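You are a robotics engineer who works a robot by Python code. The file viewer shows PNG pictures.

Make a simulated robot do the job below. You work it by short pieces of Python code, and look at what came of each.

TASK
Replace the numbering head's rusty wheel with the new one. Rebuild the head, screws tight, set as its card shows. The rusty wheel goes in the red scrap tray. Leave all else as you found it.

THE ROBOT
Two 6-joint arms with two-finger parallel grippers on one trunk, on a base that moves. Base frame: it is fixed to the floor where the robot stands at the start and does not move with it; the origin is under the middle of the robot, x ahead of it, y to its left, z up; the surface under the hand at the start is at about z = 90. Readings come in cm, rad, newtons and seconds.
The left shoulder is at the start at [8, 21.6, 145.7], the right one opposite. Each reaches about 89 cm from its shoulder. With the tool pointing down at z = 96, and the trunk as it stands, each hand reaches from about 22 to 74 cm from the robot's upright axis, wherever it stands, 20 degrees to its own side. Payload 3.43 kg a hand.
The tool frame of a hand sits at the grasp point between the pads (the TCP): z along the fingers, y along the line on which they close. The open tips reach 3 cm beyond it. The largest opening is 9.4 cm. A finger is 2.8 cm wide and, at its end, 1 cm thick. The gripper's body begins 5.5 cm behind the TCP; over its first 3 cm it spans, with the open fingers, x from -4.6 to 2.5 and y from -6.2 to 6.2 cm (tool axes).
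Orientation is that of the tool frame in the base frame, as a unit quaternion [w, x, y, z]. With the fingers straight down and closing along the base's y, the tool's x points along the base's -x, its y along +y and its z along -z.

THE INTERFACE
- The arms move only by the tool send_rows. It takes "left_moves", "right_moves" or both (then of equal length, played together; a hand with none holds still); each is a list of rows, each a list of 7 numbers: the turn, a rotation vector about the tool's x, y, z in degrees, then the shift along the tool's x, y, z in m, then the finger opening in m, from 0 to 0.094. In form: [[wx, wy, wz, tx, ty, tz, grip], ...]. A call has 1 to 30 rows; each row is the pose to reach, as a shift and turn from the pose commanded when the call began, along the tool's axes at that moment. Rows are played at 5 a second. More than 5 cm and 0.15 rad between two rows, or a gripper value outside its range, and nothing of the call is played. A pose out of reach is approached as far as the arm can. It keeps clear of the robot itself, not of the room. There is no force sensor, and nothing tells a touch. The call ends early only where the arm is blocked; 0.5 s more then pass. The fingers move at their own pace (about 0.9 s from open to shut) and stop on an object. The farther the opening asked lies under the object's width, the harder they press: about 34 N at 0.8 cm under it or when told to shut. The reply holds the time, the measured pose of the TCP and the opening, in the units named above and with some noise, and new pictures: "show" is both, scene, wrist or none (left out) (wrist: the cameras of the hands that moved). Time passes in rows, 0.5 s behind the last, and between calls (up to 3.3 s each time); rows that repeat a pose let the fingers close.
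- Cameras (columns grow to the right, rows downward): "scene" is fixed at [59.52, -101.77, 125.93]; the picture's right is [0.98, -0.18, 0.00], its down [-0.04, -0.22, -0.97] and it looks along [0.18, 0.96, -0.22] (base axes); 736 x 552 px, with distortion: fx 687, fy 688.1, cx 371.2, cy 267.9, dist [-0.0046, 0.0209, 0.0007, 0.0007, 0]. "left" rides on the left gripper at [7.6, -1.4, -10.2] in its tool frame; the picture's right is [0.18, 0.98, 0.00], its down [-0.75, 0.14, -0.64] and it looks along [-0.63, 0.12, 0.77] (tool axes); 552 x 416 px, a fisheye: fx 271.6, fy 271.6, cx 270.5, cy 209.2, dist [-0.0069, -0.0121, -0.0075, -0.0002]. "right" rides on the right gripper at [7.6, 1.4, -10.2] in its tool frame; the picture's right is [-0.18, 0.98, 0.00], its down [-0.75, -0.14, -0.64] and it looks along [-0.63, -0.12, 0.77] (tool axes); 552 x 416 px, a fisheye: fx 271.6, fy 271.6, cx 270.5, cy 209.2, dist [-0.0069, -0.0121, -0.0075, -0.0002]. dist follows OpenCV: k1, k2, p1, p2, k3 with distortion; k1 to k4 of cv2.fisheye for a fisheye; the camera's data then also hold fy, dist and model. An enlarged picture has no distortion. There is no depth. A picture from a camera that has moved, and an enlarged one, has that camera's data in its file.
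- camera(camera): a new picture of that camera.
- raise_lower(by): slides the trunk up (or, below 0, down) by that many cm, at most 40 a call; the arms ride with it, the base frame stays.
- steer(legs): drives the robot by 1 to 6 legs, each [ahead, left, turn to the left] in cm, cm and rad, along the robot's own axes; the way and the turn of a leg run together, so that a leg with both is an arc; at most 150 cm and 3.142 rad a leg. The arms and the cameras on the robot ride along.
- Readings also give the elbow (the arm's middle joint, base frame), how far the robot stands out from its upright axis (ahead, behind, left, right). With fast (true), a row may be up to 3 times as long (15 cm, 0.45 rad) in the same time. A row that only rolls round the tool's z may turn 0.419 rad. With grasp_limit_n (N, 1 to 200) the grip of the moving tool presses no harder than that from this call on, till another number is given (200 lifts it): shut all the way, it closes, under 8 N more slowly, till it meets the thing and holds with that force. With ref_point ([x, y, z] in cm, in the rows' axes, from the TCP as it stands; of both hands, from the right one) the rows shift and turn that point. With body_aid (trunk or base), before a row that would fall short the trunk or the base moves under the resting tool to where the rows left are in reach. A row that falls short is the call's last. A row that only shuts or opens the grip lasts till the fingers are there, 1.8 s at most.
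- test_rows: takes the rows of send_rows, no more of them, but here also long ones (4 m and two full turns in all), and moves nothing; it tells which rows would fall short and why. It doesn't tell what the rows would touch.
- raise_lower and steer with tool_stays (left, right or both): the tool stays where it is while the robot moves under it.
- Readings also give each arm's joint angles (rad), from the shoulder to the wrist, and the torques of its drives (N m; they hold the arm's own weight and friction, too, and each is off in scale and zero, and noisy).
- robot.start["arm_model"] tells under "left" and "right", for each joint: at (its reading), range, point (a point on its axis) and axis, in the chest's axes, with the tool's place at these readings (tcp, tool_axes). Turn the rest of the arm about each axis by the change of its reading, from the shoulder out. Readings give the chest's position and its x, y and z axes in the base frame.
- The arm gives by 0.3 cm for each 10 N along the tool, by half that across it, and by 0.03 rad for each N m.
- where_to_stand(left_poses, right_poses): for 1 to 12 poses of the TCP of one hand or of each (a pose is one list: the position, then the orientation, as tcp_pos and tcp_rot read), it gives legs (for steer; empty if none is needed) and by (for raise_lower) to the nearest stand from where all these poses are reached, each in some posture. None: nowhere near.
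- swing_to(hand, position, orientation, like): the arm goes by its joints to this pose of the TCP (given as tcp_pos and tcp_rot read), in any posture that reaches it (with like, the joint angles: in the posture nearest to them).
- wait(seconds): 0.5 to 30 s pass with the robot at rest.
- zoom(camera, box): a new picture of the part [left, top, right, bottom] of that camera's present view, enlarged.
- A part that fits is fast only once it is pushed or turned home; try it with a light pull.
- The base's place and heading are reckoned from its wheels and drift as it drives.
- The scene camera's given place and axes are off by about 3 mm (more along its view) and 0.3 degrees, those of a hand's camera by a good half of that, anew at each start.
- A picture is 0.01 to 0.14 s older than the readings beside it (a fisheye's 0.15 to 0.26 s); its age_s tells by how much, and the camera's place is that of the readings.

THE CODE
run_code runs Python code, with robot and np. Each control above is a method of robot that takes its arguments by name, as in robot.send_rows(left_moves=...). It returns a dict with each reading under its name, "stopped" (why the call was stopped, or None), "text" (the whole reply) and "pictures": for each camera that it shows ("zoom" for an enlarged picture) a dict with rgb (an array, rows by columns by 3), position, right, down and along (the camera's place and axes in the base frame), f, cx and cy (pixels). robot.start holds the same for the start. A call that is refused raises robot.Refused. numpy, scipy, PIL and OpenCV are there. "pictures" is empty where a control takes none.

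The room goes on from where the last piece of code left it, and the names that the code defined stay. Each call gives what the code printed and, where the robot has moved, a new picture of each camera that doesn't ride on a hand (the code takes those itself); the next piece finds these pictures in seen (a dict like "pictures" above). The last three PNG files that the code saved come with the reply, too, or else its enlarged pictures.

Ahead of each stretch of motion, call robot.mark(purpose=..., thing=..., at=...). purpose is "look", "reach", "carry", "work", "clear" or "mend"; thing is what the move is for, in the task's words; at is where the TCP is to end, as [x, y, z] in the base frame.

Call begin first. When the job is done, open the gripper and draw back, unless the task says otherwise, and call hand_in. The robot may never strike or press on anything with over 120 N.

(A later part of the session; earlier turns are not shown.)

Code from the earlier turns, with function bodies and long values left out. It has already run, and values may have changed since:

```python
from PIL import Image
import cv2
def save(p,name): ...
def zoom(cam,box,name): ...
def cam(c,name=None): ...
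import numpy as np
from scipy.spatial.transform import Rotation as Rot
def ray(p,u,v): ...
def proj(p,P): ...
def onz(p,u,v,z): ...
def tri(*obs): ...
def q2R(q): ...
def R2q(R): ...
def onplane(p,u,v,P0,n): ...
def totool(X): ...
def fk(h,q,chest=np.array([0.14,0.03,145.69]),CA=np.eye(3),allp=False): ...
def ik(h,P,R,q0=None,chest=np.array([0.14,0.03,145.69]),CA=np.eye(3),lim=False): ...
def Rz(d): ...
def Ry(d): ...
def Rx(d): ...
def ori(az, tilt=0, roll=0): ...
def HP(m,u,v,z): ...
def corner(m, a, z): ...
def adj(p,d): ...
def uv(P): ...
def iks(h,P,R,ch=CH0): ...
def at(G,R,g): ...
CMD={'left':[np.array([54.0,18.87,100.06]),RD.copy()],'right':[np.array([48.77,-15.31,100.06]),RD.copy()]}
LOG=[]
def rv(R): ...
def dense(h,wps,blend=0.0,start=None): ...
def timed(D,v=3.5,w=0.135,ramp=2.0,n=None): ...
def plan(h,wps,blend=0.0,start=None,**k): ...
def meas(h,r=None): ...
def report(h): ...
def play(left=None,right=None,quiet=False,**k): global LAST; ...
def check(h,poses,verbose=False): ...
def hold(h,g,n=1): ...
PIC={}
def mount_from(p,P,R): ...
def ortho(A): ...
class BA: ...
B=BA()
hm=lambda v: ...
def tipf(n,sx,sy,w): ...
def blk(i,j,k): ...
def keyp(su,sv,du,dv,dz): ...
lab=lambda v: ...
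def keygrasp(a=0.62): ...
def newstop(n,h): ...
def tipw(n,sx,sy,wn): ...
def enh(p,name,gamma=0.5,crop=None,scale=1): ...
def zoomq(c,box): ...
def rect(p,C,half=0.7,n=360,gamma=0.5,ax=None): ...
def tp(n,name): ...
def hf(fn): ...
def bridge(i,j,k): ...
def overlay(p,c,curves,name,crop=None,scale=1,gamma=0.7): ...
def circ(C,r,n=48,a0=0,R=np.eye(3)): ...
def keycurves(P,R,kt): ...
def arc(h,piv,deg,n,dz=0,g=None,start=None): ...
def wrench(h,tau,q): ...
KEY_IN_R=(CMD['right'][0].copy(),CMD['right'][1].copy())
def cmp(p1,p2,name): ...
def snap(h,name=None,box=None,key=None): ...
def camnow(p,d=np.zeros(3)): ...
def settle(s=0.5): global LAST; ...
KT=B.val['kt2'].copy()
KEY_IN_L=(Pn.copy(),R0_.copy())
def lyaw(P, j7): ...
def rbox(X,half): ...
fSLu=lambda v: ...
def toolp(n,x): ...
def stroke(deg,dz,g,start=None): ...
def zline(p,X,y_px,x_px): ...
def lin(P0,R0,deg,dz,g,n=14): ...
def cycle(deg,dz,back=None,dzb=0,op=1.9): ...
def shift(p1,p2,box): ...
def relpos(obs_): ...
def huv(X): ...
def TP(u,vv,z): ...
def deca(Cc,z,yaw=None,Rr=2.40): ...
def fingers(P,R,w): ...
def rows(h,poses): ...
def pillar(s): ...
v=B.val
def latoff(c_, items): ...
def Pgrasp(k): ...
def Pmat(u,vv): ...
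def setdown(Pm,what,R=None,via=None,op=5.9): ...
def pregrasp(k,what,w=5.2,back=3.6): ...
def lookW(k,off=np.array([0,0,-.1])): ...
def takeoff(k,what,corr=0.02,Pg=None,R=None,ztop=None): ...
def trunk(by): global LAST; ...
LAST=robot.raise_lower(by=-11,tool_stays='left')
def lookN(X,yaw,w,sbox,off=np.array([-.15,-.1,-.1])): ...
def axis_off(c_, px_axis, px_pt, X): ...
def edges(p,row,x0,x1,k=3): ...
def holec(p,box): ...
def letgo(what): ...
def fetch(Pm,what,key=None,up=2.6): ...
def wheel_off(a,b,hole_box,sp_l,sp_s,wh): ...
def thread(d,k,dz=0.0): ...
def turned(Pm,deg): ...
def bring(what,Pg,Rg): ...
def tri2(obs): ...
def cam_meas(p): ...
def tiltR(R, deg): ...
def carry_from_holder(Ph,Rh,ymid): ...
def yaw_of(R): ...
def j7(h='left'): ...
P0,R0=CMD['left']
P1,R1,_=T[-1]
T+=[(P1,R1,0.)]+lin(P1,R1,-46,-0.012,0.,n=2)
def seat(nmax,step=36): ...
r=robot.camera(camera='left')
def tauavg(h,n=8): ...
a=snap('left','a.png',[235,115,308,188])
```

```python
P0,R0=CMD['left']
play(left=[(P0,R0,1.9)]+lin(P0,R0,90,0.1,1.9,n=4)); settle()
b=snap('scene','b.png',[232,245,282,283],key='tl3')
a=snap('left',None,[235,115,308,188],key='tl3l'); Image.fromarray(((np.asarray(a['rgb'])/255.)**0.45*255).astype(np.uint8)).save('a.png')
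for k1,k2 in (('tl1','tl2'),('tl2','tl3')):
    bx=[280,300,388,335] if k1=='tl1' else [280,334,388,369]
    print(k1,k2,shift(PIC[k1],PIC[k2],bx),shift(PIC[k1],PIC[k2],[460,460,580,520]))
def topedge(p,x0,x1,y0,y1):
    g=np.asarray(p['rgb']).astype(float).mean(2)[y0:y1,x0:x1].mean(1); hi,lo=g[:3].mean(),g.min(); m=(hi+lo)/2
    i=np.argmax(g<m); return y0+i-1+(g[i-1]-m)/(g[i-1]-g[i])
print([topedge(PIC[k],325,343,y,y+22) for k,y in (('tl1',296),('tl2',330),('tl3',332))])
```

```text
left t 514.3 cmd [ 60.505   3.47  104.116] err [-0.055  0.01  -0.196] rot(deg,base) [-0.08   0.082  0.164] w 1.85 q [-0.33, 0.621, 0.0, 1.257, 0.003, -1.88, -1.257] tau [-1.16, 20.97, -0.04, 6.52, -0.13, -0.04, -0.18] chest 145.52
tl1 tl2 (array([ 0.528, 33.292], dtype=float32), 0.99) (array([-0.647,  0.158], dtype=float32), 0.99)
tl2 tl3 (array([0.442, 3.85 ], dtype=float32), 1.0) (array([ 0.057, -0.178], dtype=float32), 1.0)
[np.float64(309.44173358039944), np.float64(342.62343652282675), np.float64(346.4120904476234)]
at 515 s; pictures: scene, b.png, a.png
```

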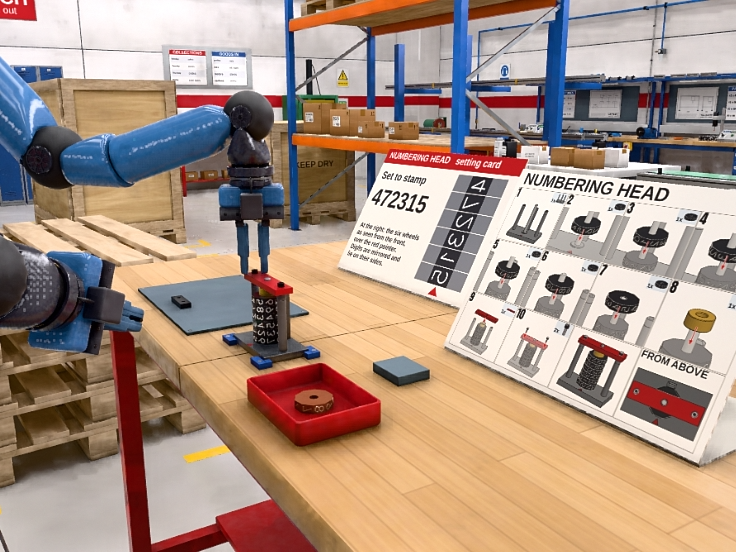

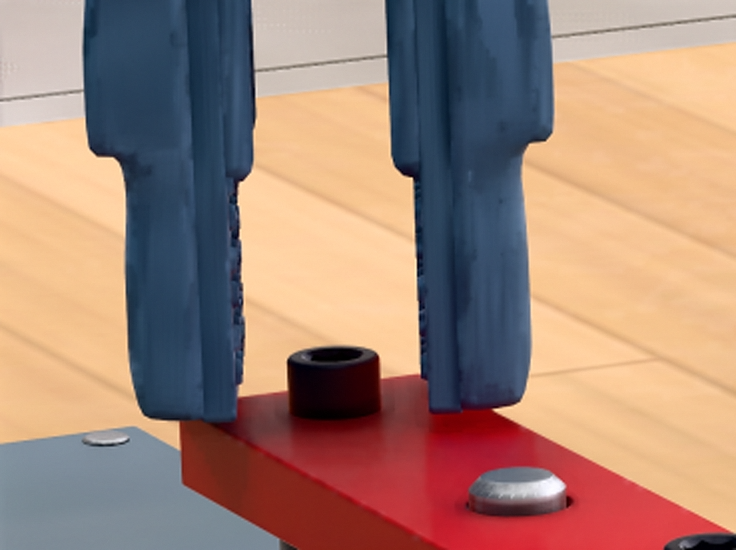

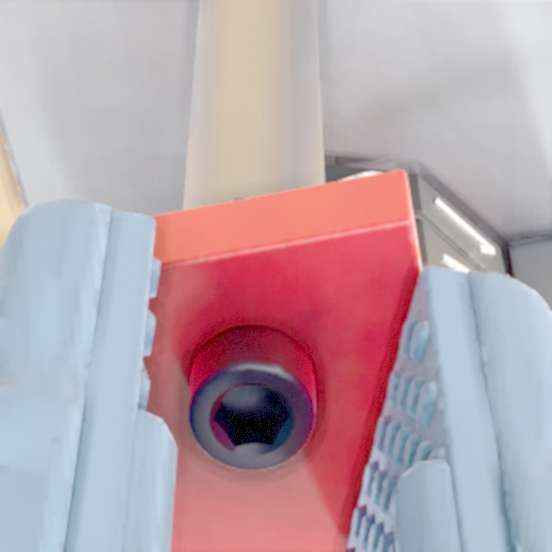

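```python
def to_view(p,ref):
    # resample scene zoom p to the pixel grid of scene zoom ref
    H,W=np.asarray(ref['rgb']).shape[:2]
    uu,vv=np.meshgrid(np.arange(W),np.arange(H))
    d=(uu[...,None]-ref['cx'])/ref['f']*np.array(ref['right'])+(vv[...,None]-ref['cy'])/ref['f']*np.array(ref['down'])+np.array(ref['along'])
    z=d@np.array(p['along']); x=d@np.array(p['right'])/z*p['f']+p['cx']; y=d@np.array(p['down'])/z*p['f']+p['cy']
    return {'rgb':cv2.remap(np.asarray(p['rgb']).astype(np.uint8),x.astype(np.float32),y.astype(np.float32),cv2.INTER_CUBIC)}
ims=[to_view(PIC[k],PIC['tl3']) for k in ('k2s','k2s2','k3s','k4s','k5s','k6s')]
M=np.vstack([np.hstack([i['rgb'][280:540,160:600] for i in ims[j:j+2]]) for j in (0,2,4)])
Image.fromarray(M).save('a.png')
```

```text
at 515 s; pictures: a.png
```

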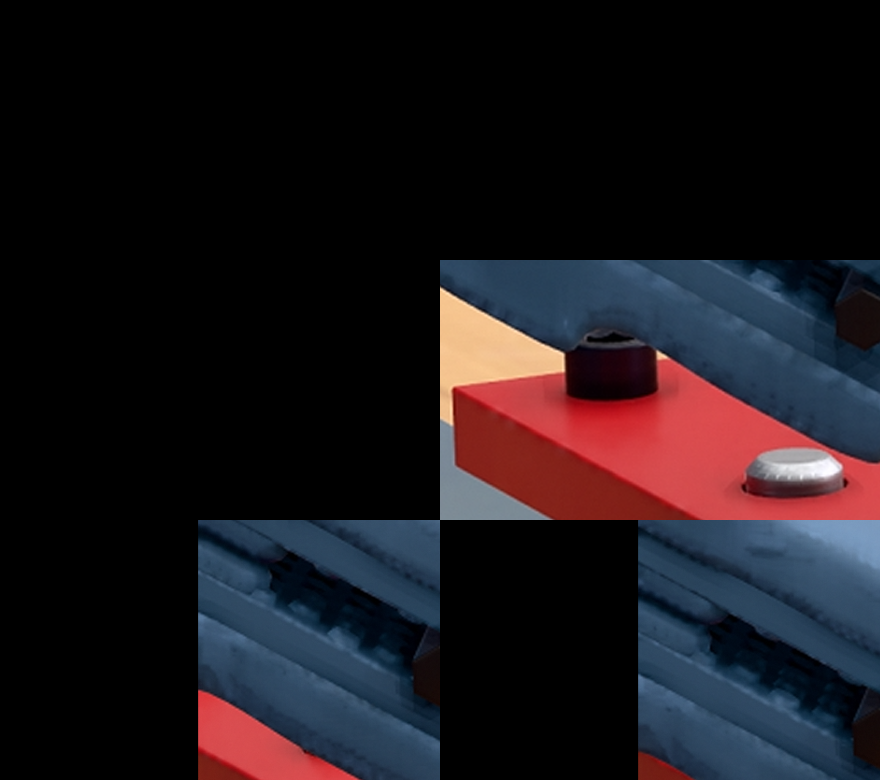

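```python
def vedge(p,x0,x1,y0,y1,ch=None):
    g=np.asarray(p['rgb']).astype(float); g=g.mean(2) if ch is None else g[...,ch]
    g=g[y0:y1,x0:x1].mean(1); d=np.abs(np.gradient(g)); i=int(np.argmax(d[1:-1]))+1; a_,b_,c2=d[i-1:i+2]
    return round(y0+i+.5*(a_-c2)/(a_-2*b_+c2),2)
old=ims[3]
for nm,p,dx in (('old',old,-3),('tl2',PIC['tl2'],0),('tl3',PIC['tl3'],0)):
    print(nm,'head bottom',vedge(p,328+dx,342+dx,408,428,0),'spindle top',vedge(p,510+dx,526+dx,460,474,1),'bridge back edge',vedge(p,250,256,388,406,1))
Image.fromarray(np.hstack([cv2.resize(np.asarray(p['rgb']).astype(np.uint8)[330:440,270:400],None,fx=3,fy=3,interpolation=cv2.INTER_CUBIC) for p in (old,PIC['tl3'])])).save('a.png')
```

```text
old head bottom 420.12 spindle top 467.58 bridge back edge 395.56
tl2 head bottom 416.4 spindle top 466.2 bridge back edge 394.72
tl3 head bottom 419.75 spindle top 466.19 bridge back edge 394.79
at 515 s; pictures: a.png
```

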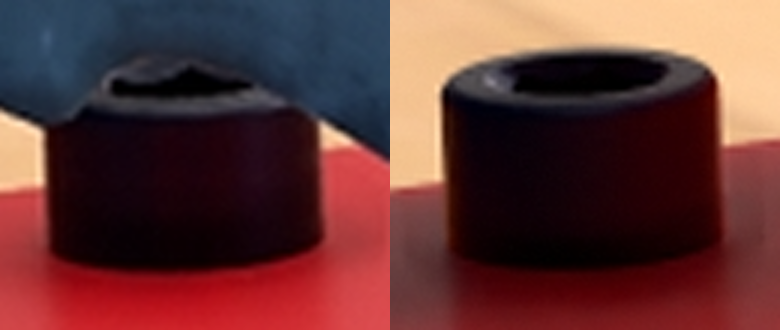

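```python
robot.mark(purpose='reach',thing='right screw',at=[64.09,-5.66,104.08])
P0,R0=CMD['left']; yy=yaw_of(R0); print(yy)
Pr=np.array([64.08,-5.66,104.1])
T=plan('left',[(P0+[0,0,1.1],ori(yy+12)),(Pr+[0,0,1.15],ori(5)),(Pr,ori(17))],blend=0.25,w=0.147,ramp=1.0)
check('left',T); print([np.round(t[0],1).tolist() for t in T])
play(left=T)
b=snap('scene','b.png',[255,258,305,296])
a=snap('left',None,[235,115,308,188],key='tr4l'); Image.fromarray(((np.asarray(a['rgb'])/255.)**0.45*255).astype(np.uint8)).save('a.png')
```

```text
-91.13669682214244
check left 14 rows; margin 0.094 err 0.0 max dq 0.16 end q [-0.452  0.886  0.     0.773  0.    -1.659  0.748]
[[60.5, 3.5, 104.5], [60.5, 3.4, 105.2], [60.9, 2.5, 105.2], [61.2, 1.6, 105.2], [61.6, 0.7, 105.2], [61.9, -0.2, 105.2], [62.3, -1.1, 105.2], [62.6, -2.0, 105.2], [63.0, -2.9, 105.2], [63.4, -3.8, 105.2], [63.7, -4.7, 105.2], [64.1, -5.6, 105.2], [64.1, -5.7, 104.5], [64.1, -5.7, 104.1]]
left t 518.2 cmd [ 64.08  -5.66 104.1 ] err [-0.07  0.   -0.18] rot(deg,base) [ 0.017 -0.113  0.135] w 1.85 q [-0.452, 0.883, 0.0, 0.77, 0.0, -1.655, 0.75] tau [-1.25, 24.13, -0.24, 6.42, -0.09, -0.02, -0.19] chest 145.52
at 518 s; pictures: scene, b.png, a.png
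```

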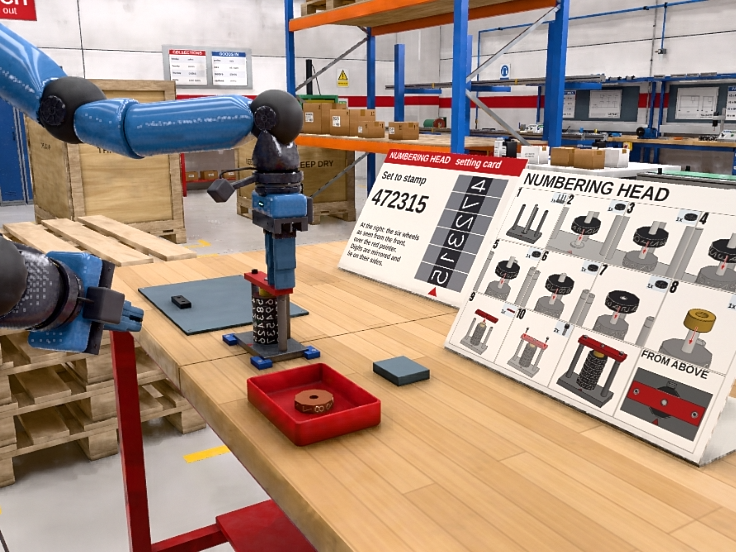

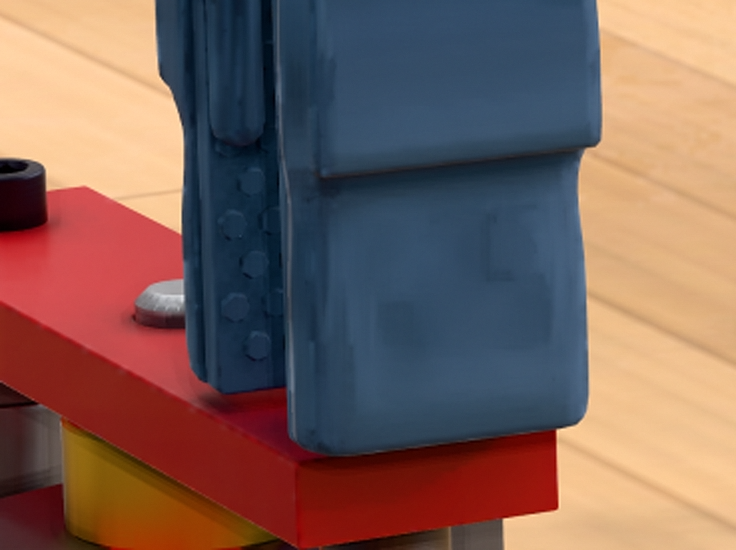

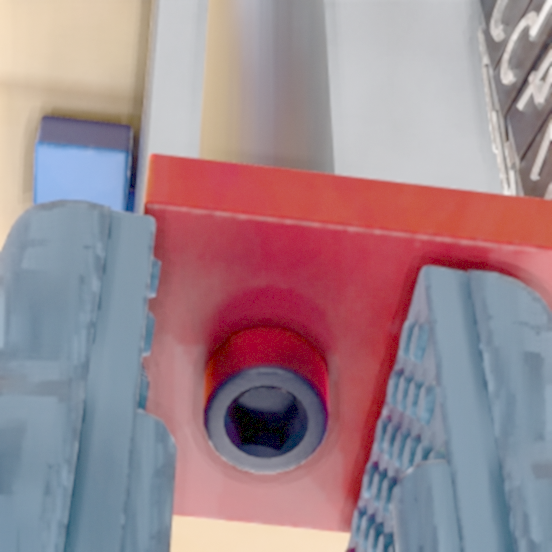

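```python
robot.mark(purpose='work',thing='right screw',at=[64.08,-5.63,104.05])
P0,R0=CMD['left']; P1=P0+[0,0.03,0]
play(left=[(P1,R0,0.)]+lin(P1,R0,-140,-0.03,0.,n=6))
a=snap('left',None,[235,115,308,188],key='tr5l'); Image.fromarray(((np.asarray(a['rgb'])/255.)**0.45*255).astype(np.uint8)).save('a.png')
if LAST['left_joint torques'][6]>-0.3: print(seat(2,33))
b=snap('left',None,[235,115,308,188],key='tr6l'); Image.fromarray(((np.asarray(b['rgb'])/255.)**0.45*255).astype(np.uint8)).save('b.png')
```

```text
left t 520.6 cmd [ 64.08  -5.63 104.07] err [-0.03  0.02 -0.11] rot(deg,base) [-0.009  0.256 -0.026] w 0.89 q [-0.452, 0.887, 0.0, 0.764, 0.0, -1.655, -1.695] tau [-1.08, 25.33, 0.16, 6.89, -0.22, 0.61, -0.2] chest 145.69
left t 521.4 cmd [ 64.08   -5.63  104.062] err [-0.05   0.06  -0.102] rot(deg,base) [0.177 0.272 0.013] w 0.89 q [-0.452, 0.89, 0.0, 0.759, 0.0, -1.655, -2.271] tau [-1.66, 23.46, -0.11, 7.25, -0.19, 0.43, -0.16] chest 145.73
left t 522.2 cmd [ 64.08   -5.63  104.054] err [-0.01   0.03  -0.044] rot(deg,base) [ 0.334 -0.141  0.396] w 0.78 q [-0.454, 0.885, 0.0, 0.77, -0.005, -1.655, -2.838] tau [-2.87, 24.03, -0.5, 6.97, 0.2, 0.46, -0.33] chest 145.73
2
at 522 s; pictures: scene, a.png, b.png
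```

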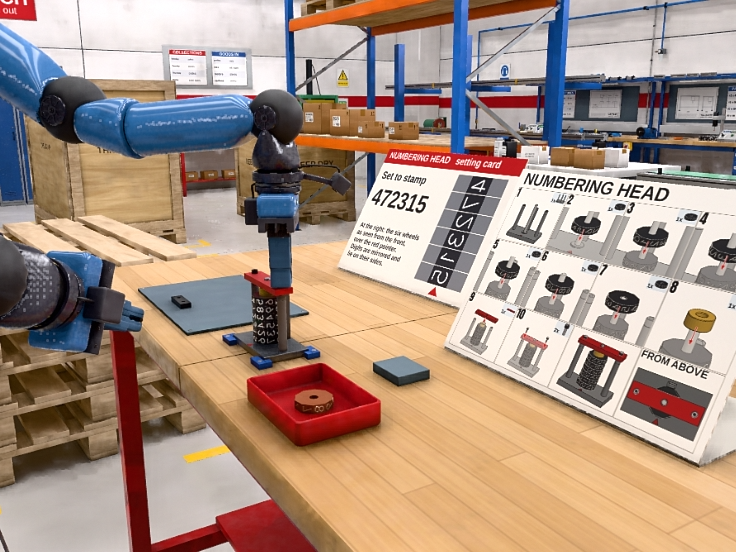

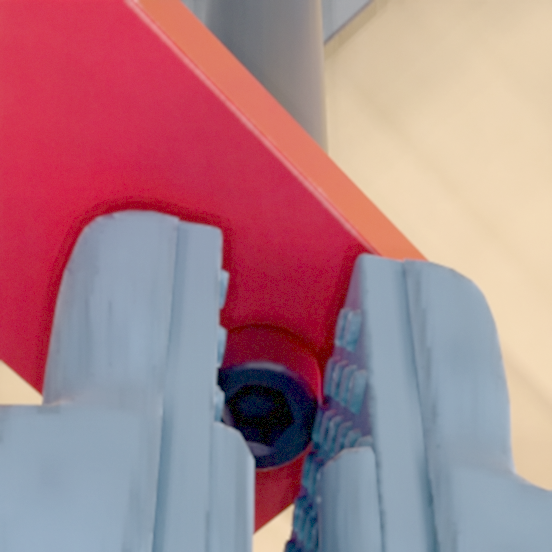

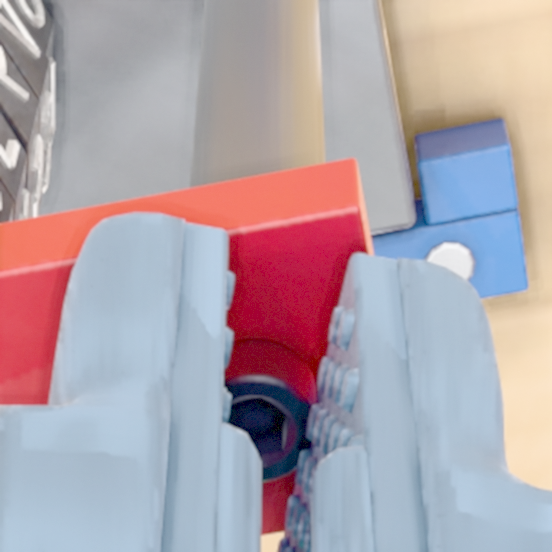

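```python
robot.mark(purpose='clear',thing='right screw',at=[52,21,104])
P0,R0=CMD['left']
play(left=[(P0,R0,1.9),(P0+[0,0,0.5],R0,1.9),(P0+[0,0,1.2],R0,1.9)]); settle()
a=snap('left',None,[235,100,308,173],key='tr7l')
def sock(p,S,half=0.7):
    return rect(camnow(p),S,half=half,n=420,gamma=0.42)
SLn=np.array([60.42,3.5,101.47]); SRn=np.array([63.95,-5.65,101.47])
Image.fromarray(np.hstack([sock(PIC['tl3l'],SLn+[0.08,0,0]),sock(a,SRn+[0.1,0,0])])).save('a.png')
Image.fromarray(((np.asarray(a['rgb'])/255.)**0.45*255).astype(np.uint8)).save('b.png')
c=snap('scene',None,[245,262,295,299],key='seated_s'); Image.fromarray(((np.asarray(c['rgb'])/255.)**0.6*255).astype(np.uint8)).save('c.png')
```

```text
left t 523.8 cmd [ 64.08   -5.63  105.254] err [ 0.06   0.07  -0.054] rot(deg,base) [-0.009 -0.114  0.053] w 1.85 q [-0.45, 0.88, 0.0, 0.813, -0.002, -1.693, -2.847] tau [-1.6, 23.81, -0.04, 6.86, -0.1, -0.14, -0.08] chest 145.73
at 524 s; pictures: scene, a.png, b.png, c.png
```

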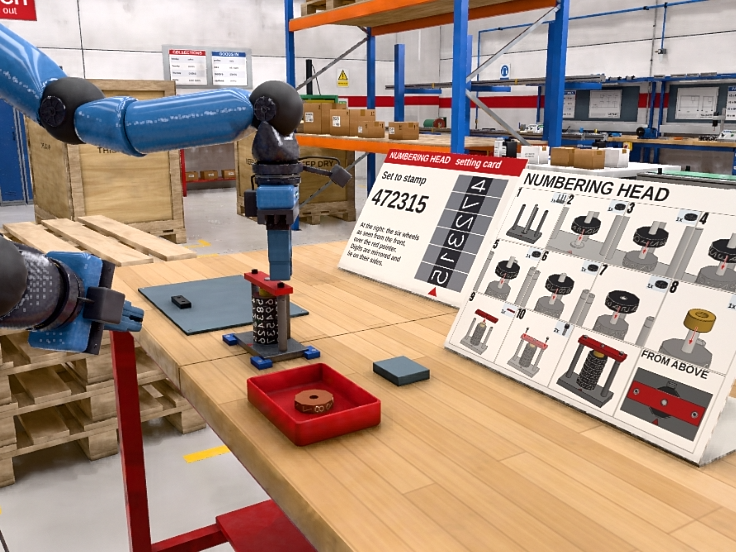

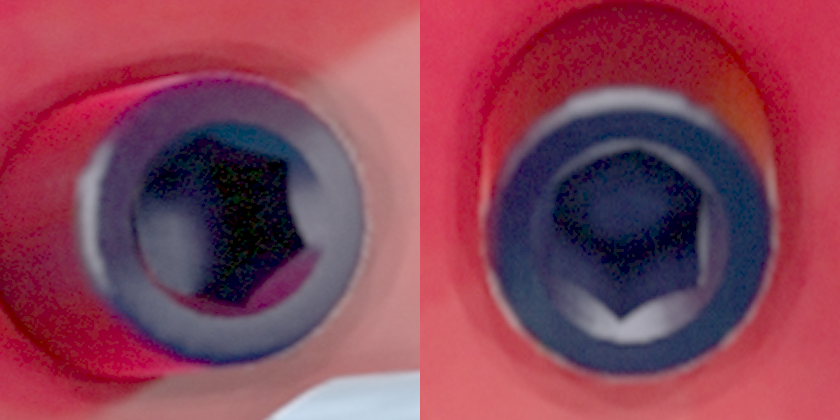

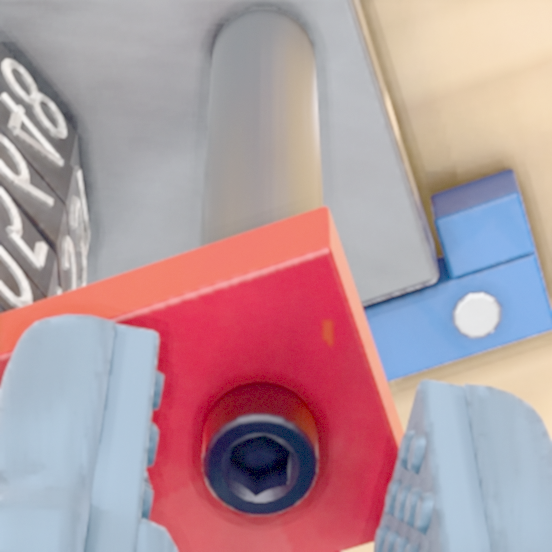

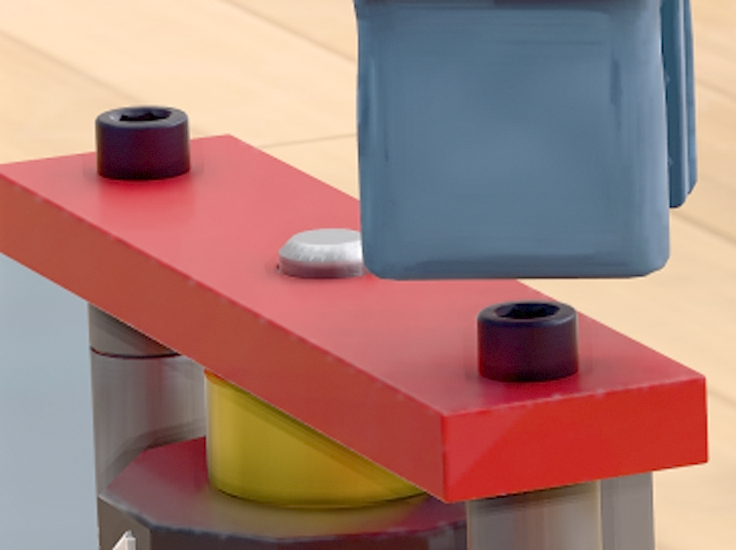

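```python
print(KEY_IN_L[0],KEY_IN_R[0],KT)
for K in (KEY_IN_L,KEY_IN_R): print(K[0]+K[1]@KT, np.round(K[1].T@ori(-9,60,90),3))
print(CMD['right'][0],meas('right'), np.degrees(Rot.from_matrix(CMD['right'][1].T@meas('right')[1]).as_rotvec()))
print(LAST['right_joint angles'],LAST['right_joint torques'],LAST['right_gripper_width'])
# history of the right arm during the key work
for h,P,R,r in LOG:
    if h=='right': print(round(r.get('time',0),1) if 'time' in r else [k for k in r][:3],np.round(P,2),np.round(P+R@KT,2),round(float(np.degrees(np.arctan2(R[1,2],R[0,2]))),1),np.round(r['right_joint torques'],2))
```

```text
[ 57.446  -3.706 105.485] [ 60.959 -12.869 105.425] [ 7.495 -2.841  3.69 ]
[ 60.371   3.419 101.18 ] [[ 1. -0.  0.]
 [ 0.  1. -0.]
 [-0.  0.  1.]]
[ 63.884  -5.744 101.119] [[ 1. -0.  0.]
 [ 0.  1. -0.]
 [ 0.  0.  1.]]
[ 45.  -25.  103.5] (array([ 45.  , -24.9 , 103.48]), array([[-0.914,  0.18 ,  0.365],
       [ 0.407,  0.399,  0.822],
       [ 0.003,  0.899, -0.437]])) [-0.061  0.078  0.153]
[0.6, 0.005, 0.0, 1.775, 1.152, -1.822, 0.115] [-0.75, 9.38, 0.66, 7.59, 1.18, 0.23, 0.01] 0.41
['stopped', 'text', 'time_s'] [ 72.   -11.53  99.47] [ 78.69 -17.01  97.69] 20.8 [-0.97 19.18  0.72  8.62  0.14  0.77  0.  ]
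['stopped', 'text', 'time_s'] [ 74.2 -11.6  95.4] [ 80.98 -16.97  93.63] 21.8 [-0.32 21.34  0.68  8.4   0.25  0.63 -0.01]
['stopped', 'text', 'time_s'] [ 75.15 -11.25  93.62] [ 81.93 -16.62  91.84] 21.8 [-0.7  21.97  0.69  7.79  0.23  0.72 -0.03]
['stopped', 'text', 'time_s'] [ 66.51 -16.   108.94] [ 64.34 -18.4  100.73] 9.1 [-0.8  15.63  0.55  8.13  0.19  1.11 -0.05]
['stopped', 'text', 'time_s'] [ 60.87 -12.87 106.95] [ 63.8   -5.75 102.65] -9.0 [-0.55 11.35  0.67  9.02 -0.29  0.98 -0.05]
['stopped', 'text', 'time_s'] [ 60.98 -12.83 105.99] [ 63.9   -5.7  101.69] -9.0 [-0.56 11.21  0.76  8.95 -0.29  1.04 -0.01]
['stopped', 'text', 'time_s'] [ 60.96 -12.87 105.42] [ 63.88  -5.74 101.12] -9.0 [-0.41 11.73  0.74  8.57 -0.4   0.95  0.03]
['stopped', 'text', 'time_s'] [ 62.51 -13.32 105.37] [ 63.89  -5.75 101.07] 3.0 [-1.29 10.91  0.67  7.89 -0.16  0.99 -0.05]
['stopped', 'text', 'time_s'] [ 63.85 -13.45 105.37] [ 63.89  -5.75 101.07] 13.0 [-0.37 11.21  0.71  8.11  0.2   0.93 -0.11]
['stopped', 'text', 'time_s'] [ 66.87 -12.85 105.37] [ 63.9   -5.75 101.07] 36.0 [-0.27 14.64  0.63  8.96  0.49  1.02  0.  ]
['stopped', 'text', 'time_s'] [ 71.04  -8.66 105.42] [ 63.92  -5.74 101.12] 81.0 [-0.84 19.89  0.73  6.34  0.59 -0.58 -0.12]
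['stopped', 'text', 'time_s'] [ 71.04  -8.66 107.32] [ 63.92  -5.74 103.02] 81.0 [-0.38 22.4   0.74  7.99  1.2   0.04  0.01]
['stopped', 'text', 'time_s'] [ 57.44  -3.72 106.15] [ 60.37   3.41 101.84] -9.0 [-0.24 12.2   0.73  8.82 -0.51  0.96 -0.03]
['stopped', 'text', 'time_s'] [ 57.45  -3.71 105.49] [ 60.37   3.42 101.18] -9.0 [-1.29 11.12  0.79  8.26 -0.52  0.84 -0.01]
['stopped', 'text', 'time_s'] [ 67.5    0.49 105.5 ] [ 60.37   3.42 101.19] 81.0 [-2.34 17.92  0.7   7.    1.24 -0.59  0.03]
['stopped', 'text', 'time_s'] [ 67.5    0.49 107.5 ] [ 60.37   3.42 103.19] 81.0 [-0.48 20.7   0.7   7.75  1.17  0.26 -0.03]
['stopped', 'text', 'time_s'] [ 45.  -25.  103.5] [ 39.   -20.06  99.33] 66.0 [-0.72  9.43  0.62  7.53  1.19  0.23  0.02]
at 524 s; pictures: none, as the robot has not moved
```

```python
def keypose(tip,az,tilt=60): 
    R=ori(az,tilt,90); return np.array(tip,float)-R@KT,R
tipR=np.array([63.92,-5.66,101.12]); tipL=np.array([60.40,3.505,101.18])
Pk,Rk=keypose(tipR+[0,0,0.85],86); print(Pk)
TR=plan('right',[(np.array([58,-19,107.0]),ori(76,62,90)),(Pk+[-0.5,-1.5,1.2],ori(85,60,90)),(Pk+[0,0,0.6],Rk),(Pk,Rk)],blend=0.8)
check('right',TR); print([np.round(t[0]+t[1]@KT,1).tolist() for t in TR])
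P0,R0=CMD['left']; yy=yaw_of(R0); print(yy)
Ppk=np.array([52.,20.,104.]); Rpk=tiltR(ori(-60),8)
TL=plan('left',[(np.array([61,2,105.6]),ori(yy+30)),(Ppk,Rpk)],blend=1.0)
TL=[(p,r,1.9 if i<6 else 6.0) for i,(p,r,g) in enumerate(TL)]
check('left',TL)
cm=B.camof(B.val,PIC['tr7l'],'x',pose=(Ppk,Rpk),hand='left')
full=robot.camera(camera='left')['pictures']['left']
cf=B.camof(B.val,full,'x',pose=(Ppk,Rpk),hand='left'); print(proj(cf,SLn),proj(cf,SRn), proj(cf,Ppk+Rpk@[1.4,0,2.9]))
for az in (86,70,50,30,10,-10,-25):
    P,R=keypose(tipR,az); q,e,m=ik('right',P,R,LAST['right_joint angles']); print(az,np.round(q,2),round(m,2),end=' | ')
    P,R=keypose(tipL,az); q,e,m=ik('right',P,R,LAST['right_joint angles']); print(np.round(q,2),round(m,2))
```

```text
[ 71.273  -7.953 106.275]
check right 12 rows; margin -0.067 err 0.011 max dq 0.39 end q [ 0.066  1.147  0.    -0.032  1.088 -1.342 -0.398]
[[39.7, -19.8, 99.5], [41.7, -19.0, 100.1], [44.4, -17.9, 100.8], [47.1, -16.9, 101.6], [49.8, -15.9, 102.4], [52.4, -14.5, 102.8], [54.9, -12.8, 102.9], [57.4, -11.1, 103.0], [59.9, -9.4, 103.0], [62.4, -7.7, 103.1], [63.8, -6.1, 102.6], [63.9, -5.7, 102.0]]
171.00000000000003
check left 19 rows; margin 0.037 err 0.0 max dq 0.11 end q [-0.038  0.233  0.     1.871 -0.006 -1.964 -1.012]
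[225.092 310.223] [210.661 337.596] [273.704 145.03 ]
86 [ 0.07  1.03  0.    0.19  1.07 -1.4  -0.3 ] 0.16 | [-0.09  0.74  0.    0.77  1.05 -1.4   0.02] 0.6
70 [ 0.09  0.64  0.    0.95  1.03 -1.36  0.15] 0.65 | [-0.08  0.51  0.    1.18  0.97 -1.27  0.32] 0.74
50 [ 0.08  0.39  0.    1.36  0.88 -1.15  0.5 ] 0.85 | [-0.12  0.29  0.    1.51  0.76 -1.05  0.69] 0.96
30 [ 0.01  0.21  0.    1.63  0.58 -0.94  0.92] 0.94 | [-0.22  0.14  0.    1.72  0.35 -0.86  1.18] 0.84
10 [-0.13  0.09  0.    1.78  0.05 -0.82  1.52] 0.78 | [-0.39  0.06  0.    1.82 -0.25 -0.85  1.85] 0.75
-10 [-0.32  0.06  0.    1.81 -0.53 -0.96  2.16] 0.75 | [-0.59  0.08  0.    1.79 -0.73 -1.1   2.4 ] 0.6
-25 [-0.46  0.11  0.    1.76 -0.82 -1.19  2.51] 0.49 | [-0.7   0.16  0.    1.69 -0.93 -1.36  2.67] 0.33
at 524 s; pictures: none, as the robot has not moved
```

```python
P0,R0=CMD['left']
Ppk=np.array([54.,25.,104.]); Rpk=tiltR(ori(-125),6)
TL=plan('left',[(np.array([61,3,105.6]),ori(yy+22)),(Ppk,Rpk)],blend=1.0)
TL=[(p,r,1.9 if i<4 else 6.0) for i,(p,r,g) in enumerate(TL)]
check('left',TL)
Pk,Rk=keypose(tipL+[0,0,0.85],44); print(Pk)
TR=plan('right',[(np.array([55,-16,107.3]),ori(56,62,90)),(Pk+[-0.8,-1.2,1.2],ori(45,60,90)),(Pk+[0,0,0.6],Rk),(Pk,Rk)],blend=0.7)
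TR=hold('right',0.,4)+TR
check('right',TR); print([np.round(t[0]+t[1]@KT,1).tolist() for t in TR]); print([np.round(t[0],1).tolist() for t in TL])
```

```text
check left 12 rows; margin 0.028 err 0.0 max dq 0.14 end q [ 0.078  0.305  0.     1.77   0.009 -1.97  -2.256]
[ 64.33   -3.119 106.335]
check right 15 rows; margin 0.183 err 0.0 max dq 0.1 end q [-0.139  0.247  0.     1.599  0.649 -1.002  0.835]
[[39.0, -20.1, 99.3], [39.0, -20.1, 99.3], [39.0, -20.1, 99.3], [39.0, -20.1, 99.3], [39.6, -19.5, 99.6], [41.6, -17.7, 100.2], [44.2, -15.3, 101.1], [46.8, -12.9, 102.0], [49.5, -10.5, 102.9], [51.8, -7.7, 103.1], [54.0, -4.8, 103.1], [56.2, -1.9, 103.2], [58.5, 1.0, 103.2], [60.1, 3.1, 102.7], [60.4, 3.5, 102.0]]
[[63.8, -4.9, 105.3], [63.1, -2.8, 105.4], [62.0, 0.1, 105.5], [61.0, 3.0, 105.6], [60.0, 6.2, 105.4], [59.0, 9.3, 105.1], [58.0, 12.5, 104.9], [57.0, 15.6, 104.7], [56.0, 18.7, 104.5], [55.0, 21.9, 104.2], [54.2, 24.2, 104.1], [54.0, 25.0, 104.0]]
at 524 s; pictures: none, as the robot has not moved
```

```python
robot.mark(purpose='carry',thing='hex key to the left screw',at=list(Pk))
play(left=TL,right=TR); settle()
a=snap('right',None,[155,20,215,80]); Image.fromarray(((np.asarray(a['rgb'])/255.)**0.5*255).astype(np.uint8)).save('a.png')
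b=snap('scene','b.png',[236,252,272,279])
save(PIC['k7z'],'c.png')
```

```text
left t 527.8 cmd [ 54.  25. 104.] err [ 0.09 -0.04 -0.15] rot(deg,base) [-0.098  0.002 -0.182] w 5.98 q [0.079, 0.304, 0.0, 1.77, 0.009, -1.97, -2.258] tau [-1.35, 15.36, -0.02, 6.54, -0.15, 0.1, -0.07] chest 145.67
right t 527.8 cmd [ 64.33   -3.119 106.335] err [0.01  0.109 0.015] rot(deg,base) [ 0.106  0.033 -0.027] w 0.41 q [-0.141, 0.248, 0.0, 1.602, 0.644, -1.004, 0.843] tau [-0.5, 14.34, 0.7, 8.91, 0.71, 0.88, 0.0] chest 145.67
at 528 s; pictures: scene, a.png, b.png, c.png
```

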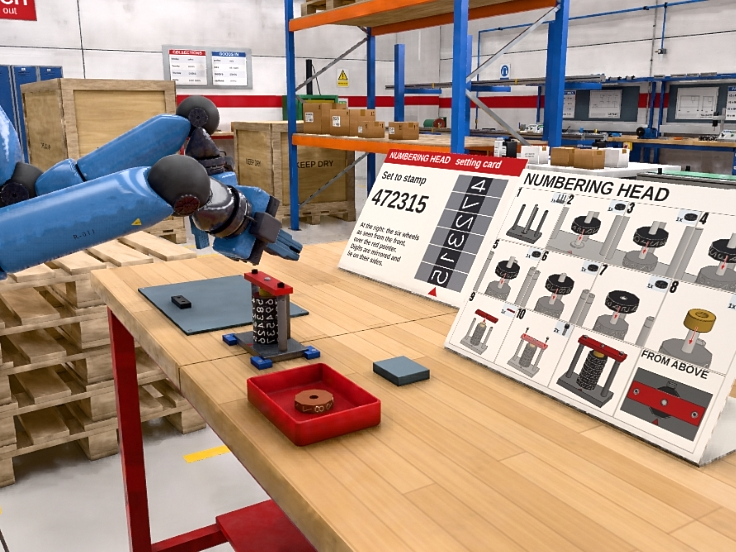

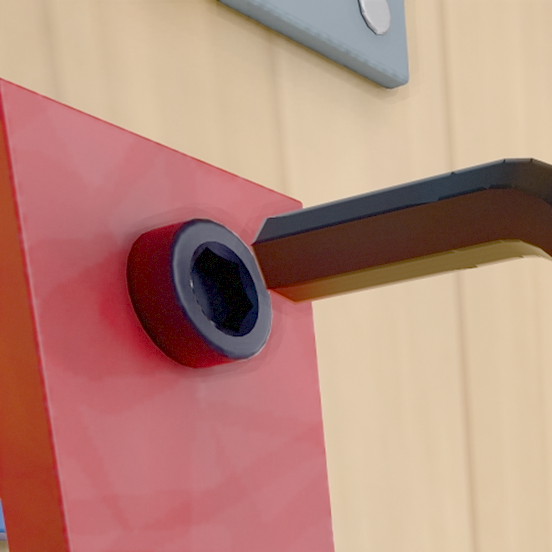

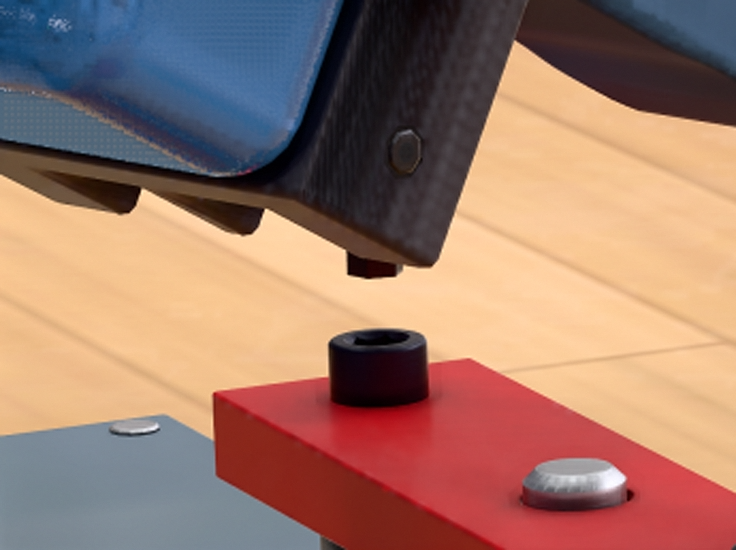

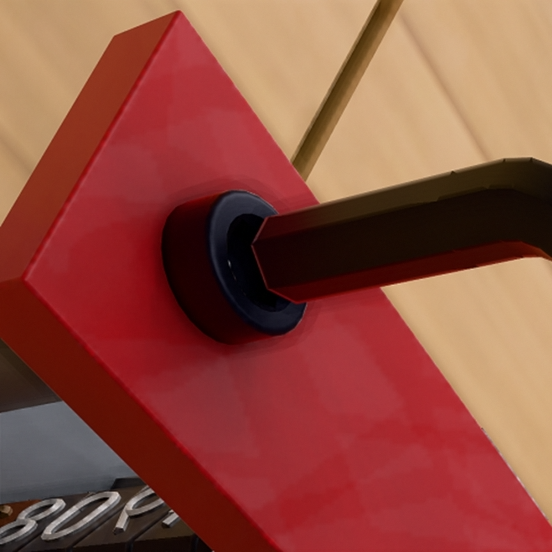

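```python
ca=camnow(a); cb=B.camof(v,b,'scene')
X=np.array([60.40,3.52,101.47])
d,res=relpos([(cb,(374.5,272),(378,339),X),(ca,(283,260),(222.5,289),X)]); print(d,res)
S=onz(ca,222.5,289,101.47); print(S, proj(ca,a['cmd'][0]+a['cmd'][1]@KT))
im=sock(a,S); im=np.ascontiguousarray(im)
for k in range(6):
    t=np.radians(14+60*k); cv2.circle(im,(int(210-300*0.33*np.sin(t)),int(210-300*0.33*np.cos(t))),2,(0,255,0),-1)
Image.fromarray(im).save('a.png')
```

```text
[0.02  0.152 0.675] [ 2.564 -2.109 -2.538 -0.129]
[ 60.261   3.319 101.47 ] [285.593 267.637]
at 528 s; pictures: a.png
```

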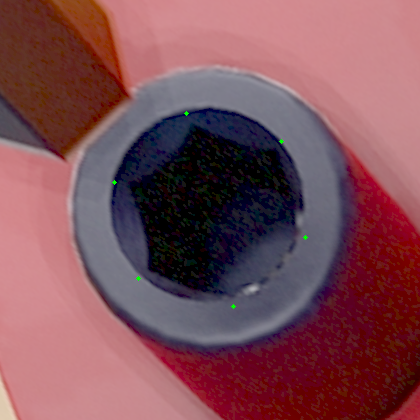

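```python
def key_off(a,b,pxS_r,pxT_s,pxS_s,X):
    ca=camnow(a); cb=B.camof(v,b,'scene')
    tip=a['cmd'][0]+a['cmd'][1]@KT
    return relpos([(cb,pxT_s,pxS_s,X),(ca,proj(ca,tip),pxS_r,tip-[0,0,0.3])])
print(key_off(a,b,(222.5,289),(374.5,272),(378,339),X))
def gam(p,g=0.5): 
    q=dict(p); q['rgb']=((np.asarray(p['rgb'])/255.)**g*255).astype(np.uint8); return q
overlay(gam(a),ca,keycurves(*a['cmd'],KT),'a.png',[150,180,380,380],3)
p=PIC['k7z']; overlay(gam(p),camnow(p),keycurves(*p['cmd'],KT),'b.png',[150,180,380,380],3)
save(PIC['k7s'],'c.png')
```

```text
(array([0.026, 0.087, 0.696]), array([ 3.201, -2.703, -3.186, -0.158]))
at 528 s; pictures: a.png, b.png, c.png
```

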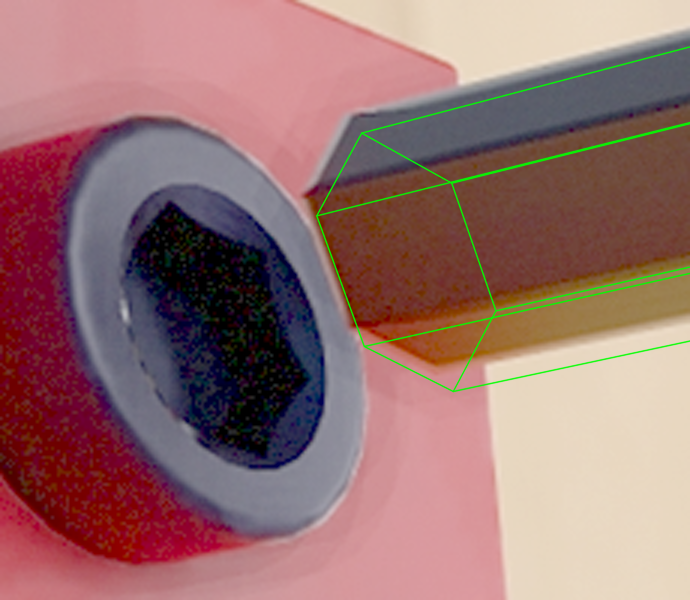

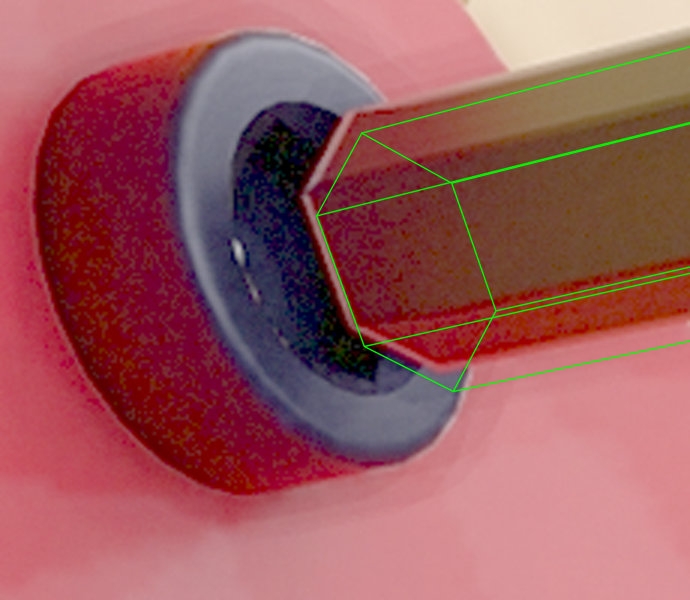

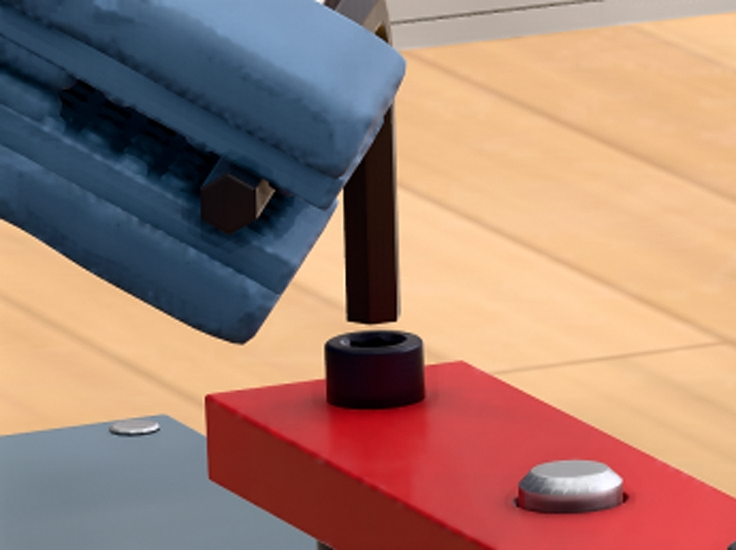

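```python
TIPPX=(282,260.5)
P0,R0=CMD['right']
P1=P0+[0.0,-0.12,-0.48]
play(right=[(P0+(P1-P0)*t,R0,0.) for t in (.6,1.)]); settle()
a=snap('right',None,[155,20,215,80]); save(gam(a),'a.png')
b=snap('scene','b.png',[236,252,272,279])
```

```text
right t 528.8 cmd [ 64.33   -3.239 105.855] err [0.1   0.029 0.075] rot(deg,base) [ 0.106  0.033 -0.027] w 0.41 q [-0.14, 0.246, 0.0, 1.592, 0.651, -0.995, 0.831] tau [-0.55, 14.41, 0.67, 8.67, 0.76, 0.96, 0.01] chest 145.67
at 529 s; pictures: scene, a.png, b.png
```

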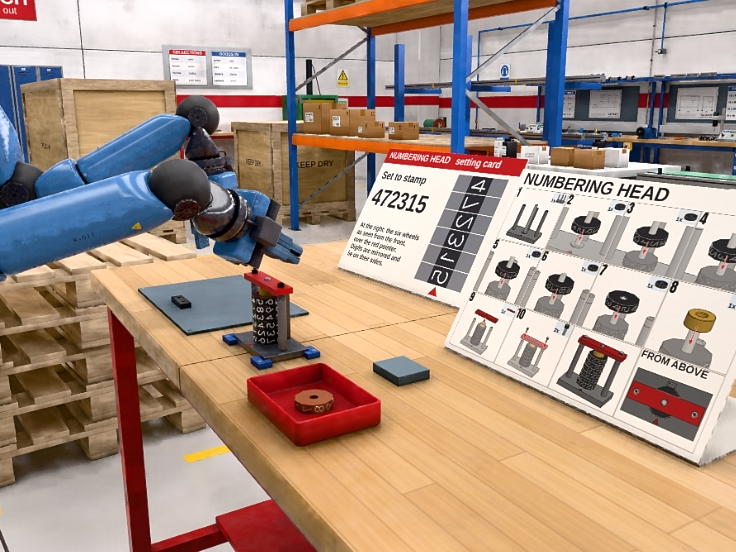

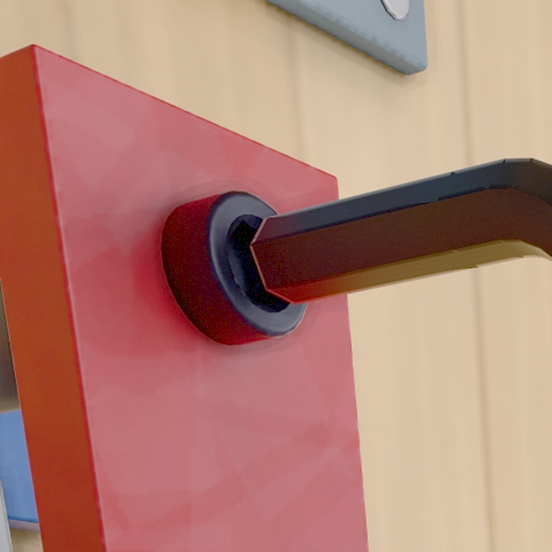

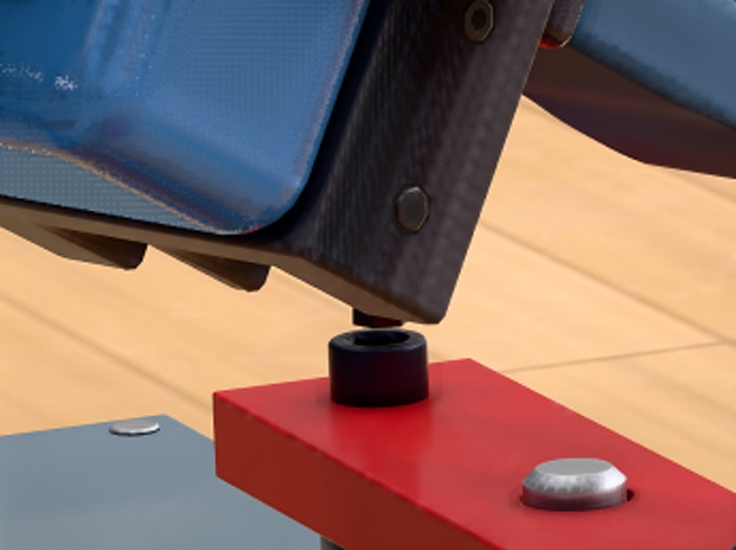

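```python
robot.mark(purpose='work',thing='left screw',at=list(CMD['right'][0]+[0,0,-0.56]))
P0,R0=CMD['right']
play(right=[(P0+[-0.01,0,dz],R0,0.) for dz in (-0.2,-0.4,-0.56)]); settle()
a=snap('right',None,[155,20,215,80],key='inL'); save(gam(a),'a.png')
b=snap('scene','b.png',[236,252,272,279])
```

```text
right t 530.3 cmd [ 64.32   -3.239 105.295] err [-0.07   0.019  0.025] rot(deg,base) [ 0.203  0.116 -0.249] w 0.41 q [-0.138, 0.239, 0.0, 1.581, 0.658, -0.979, 0.82] tau [-1.3, 13.05, 0.79, 8.06, 0.53, 0.23, -0.05] chest 145.67
at 531 s; pictures: scene, a.png, b.png
```

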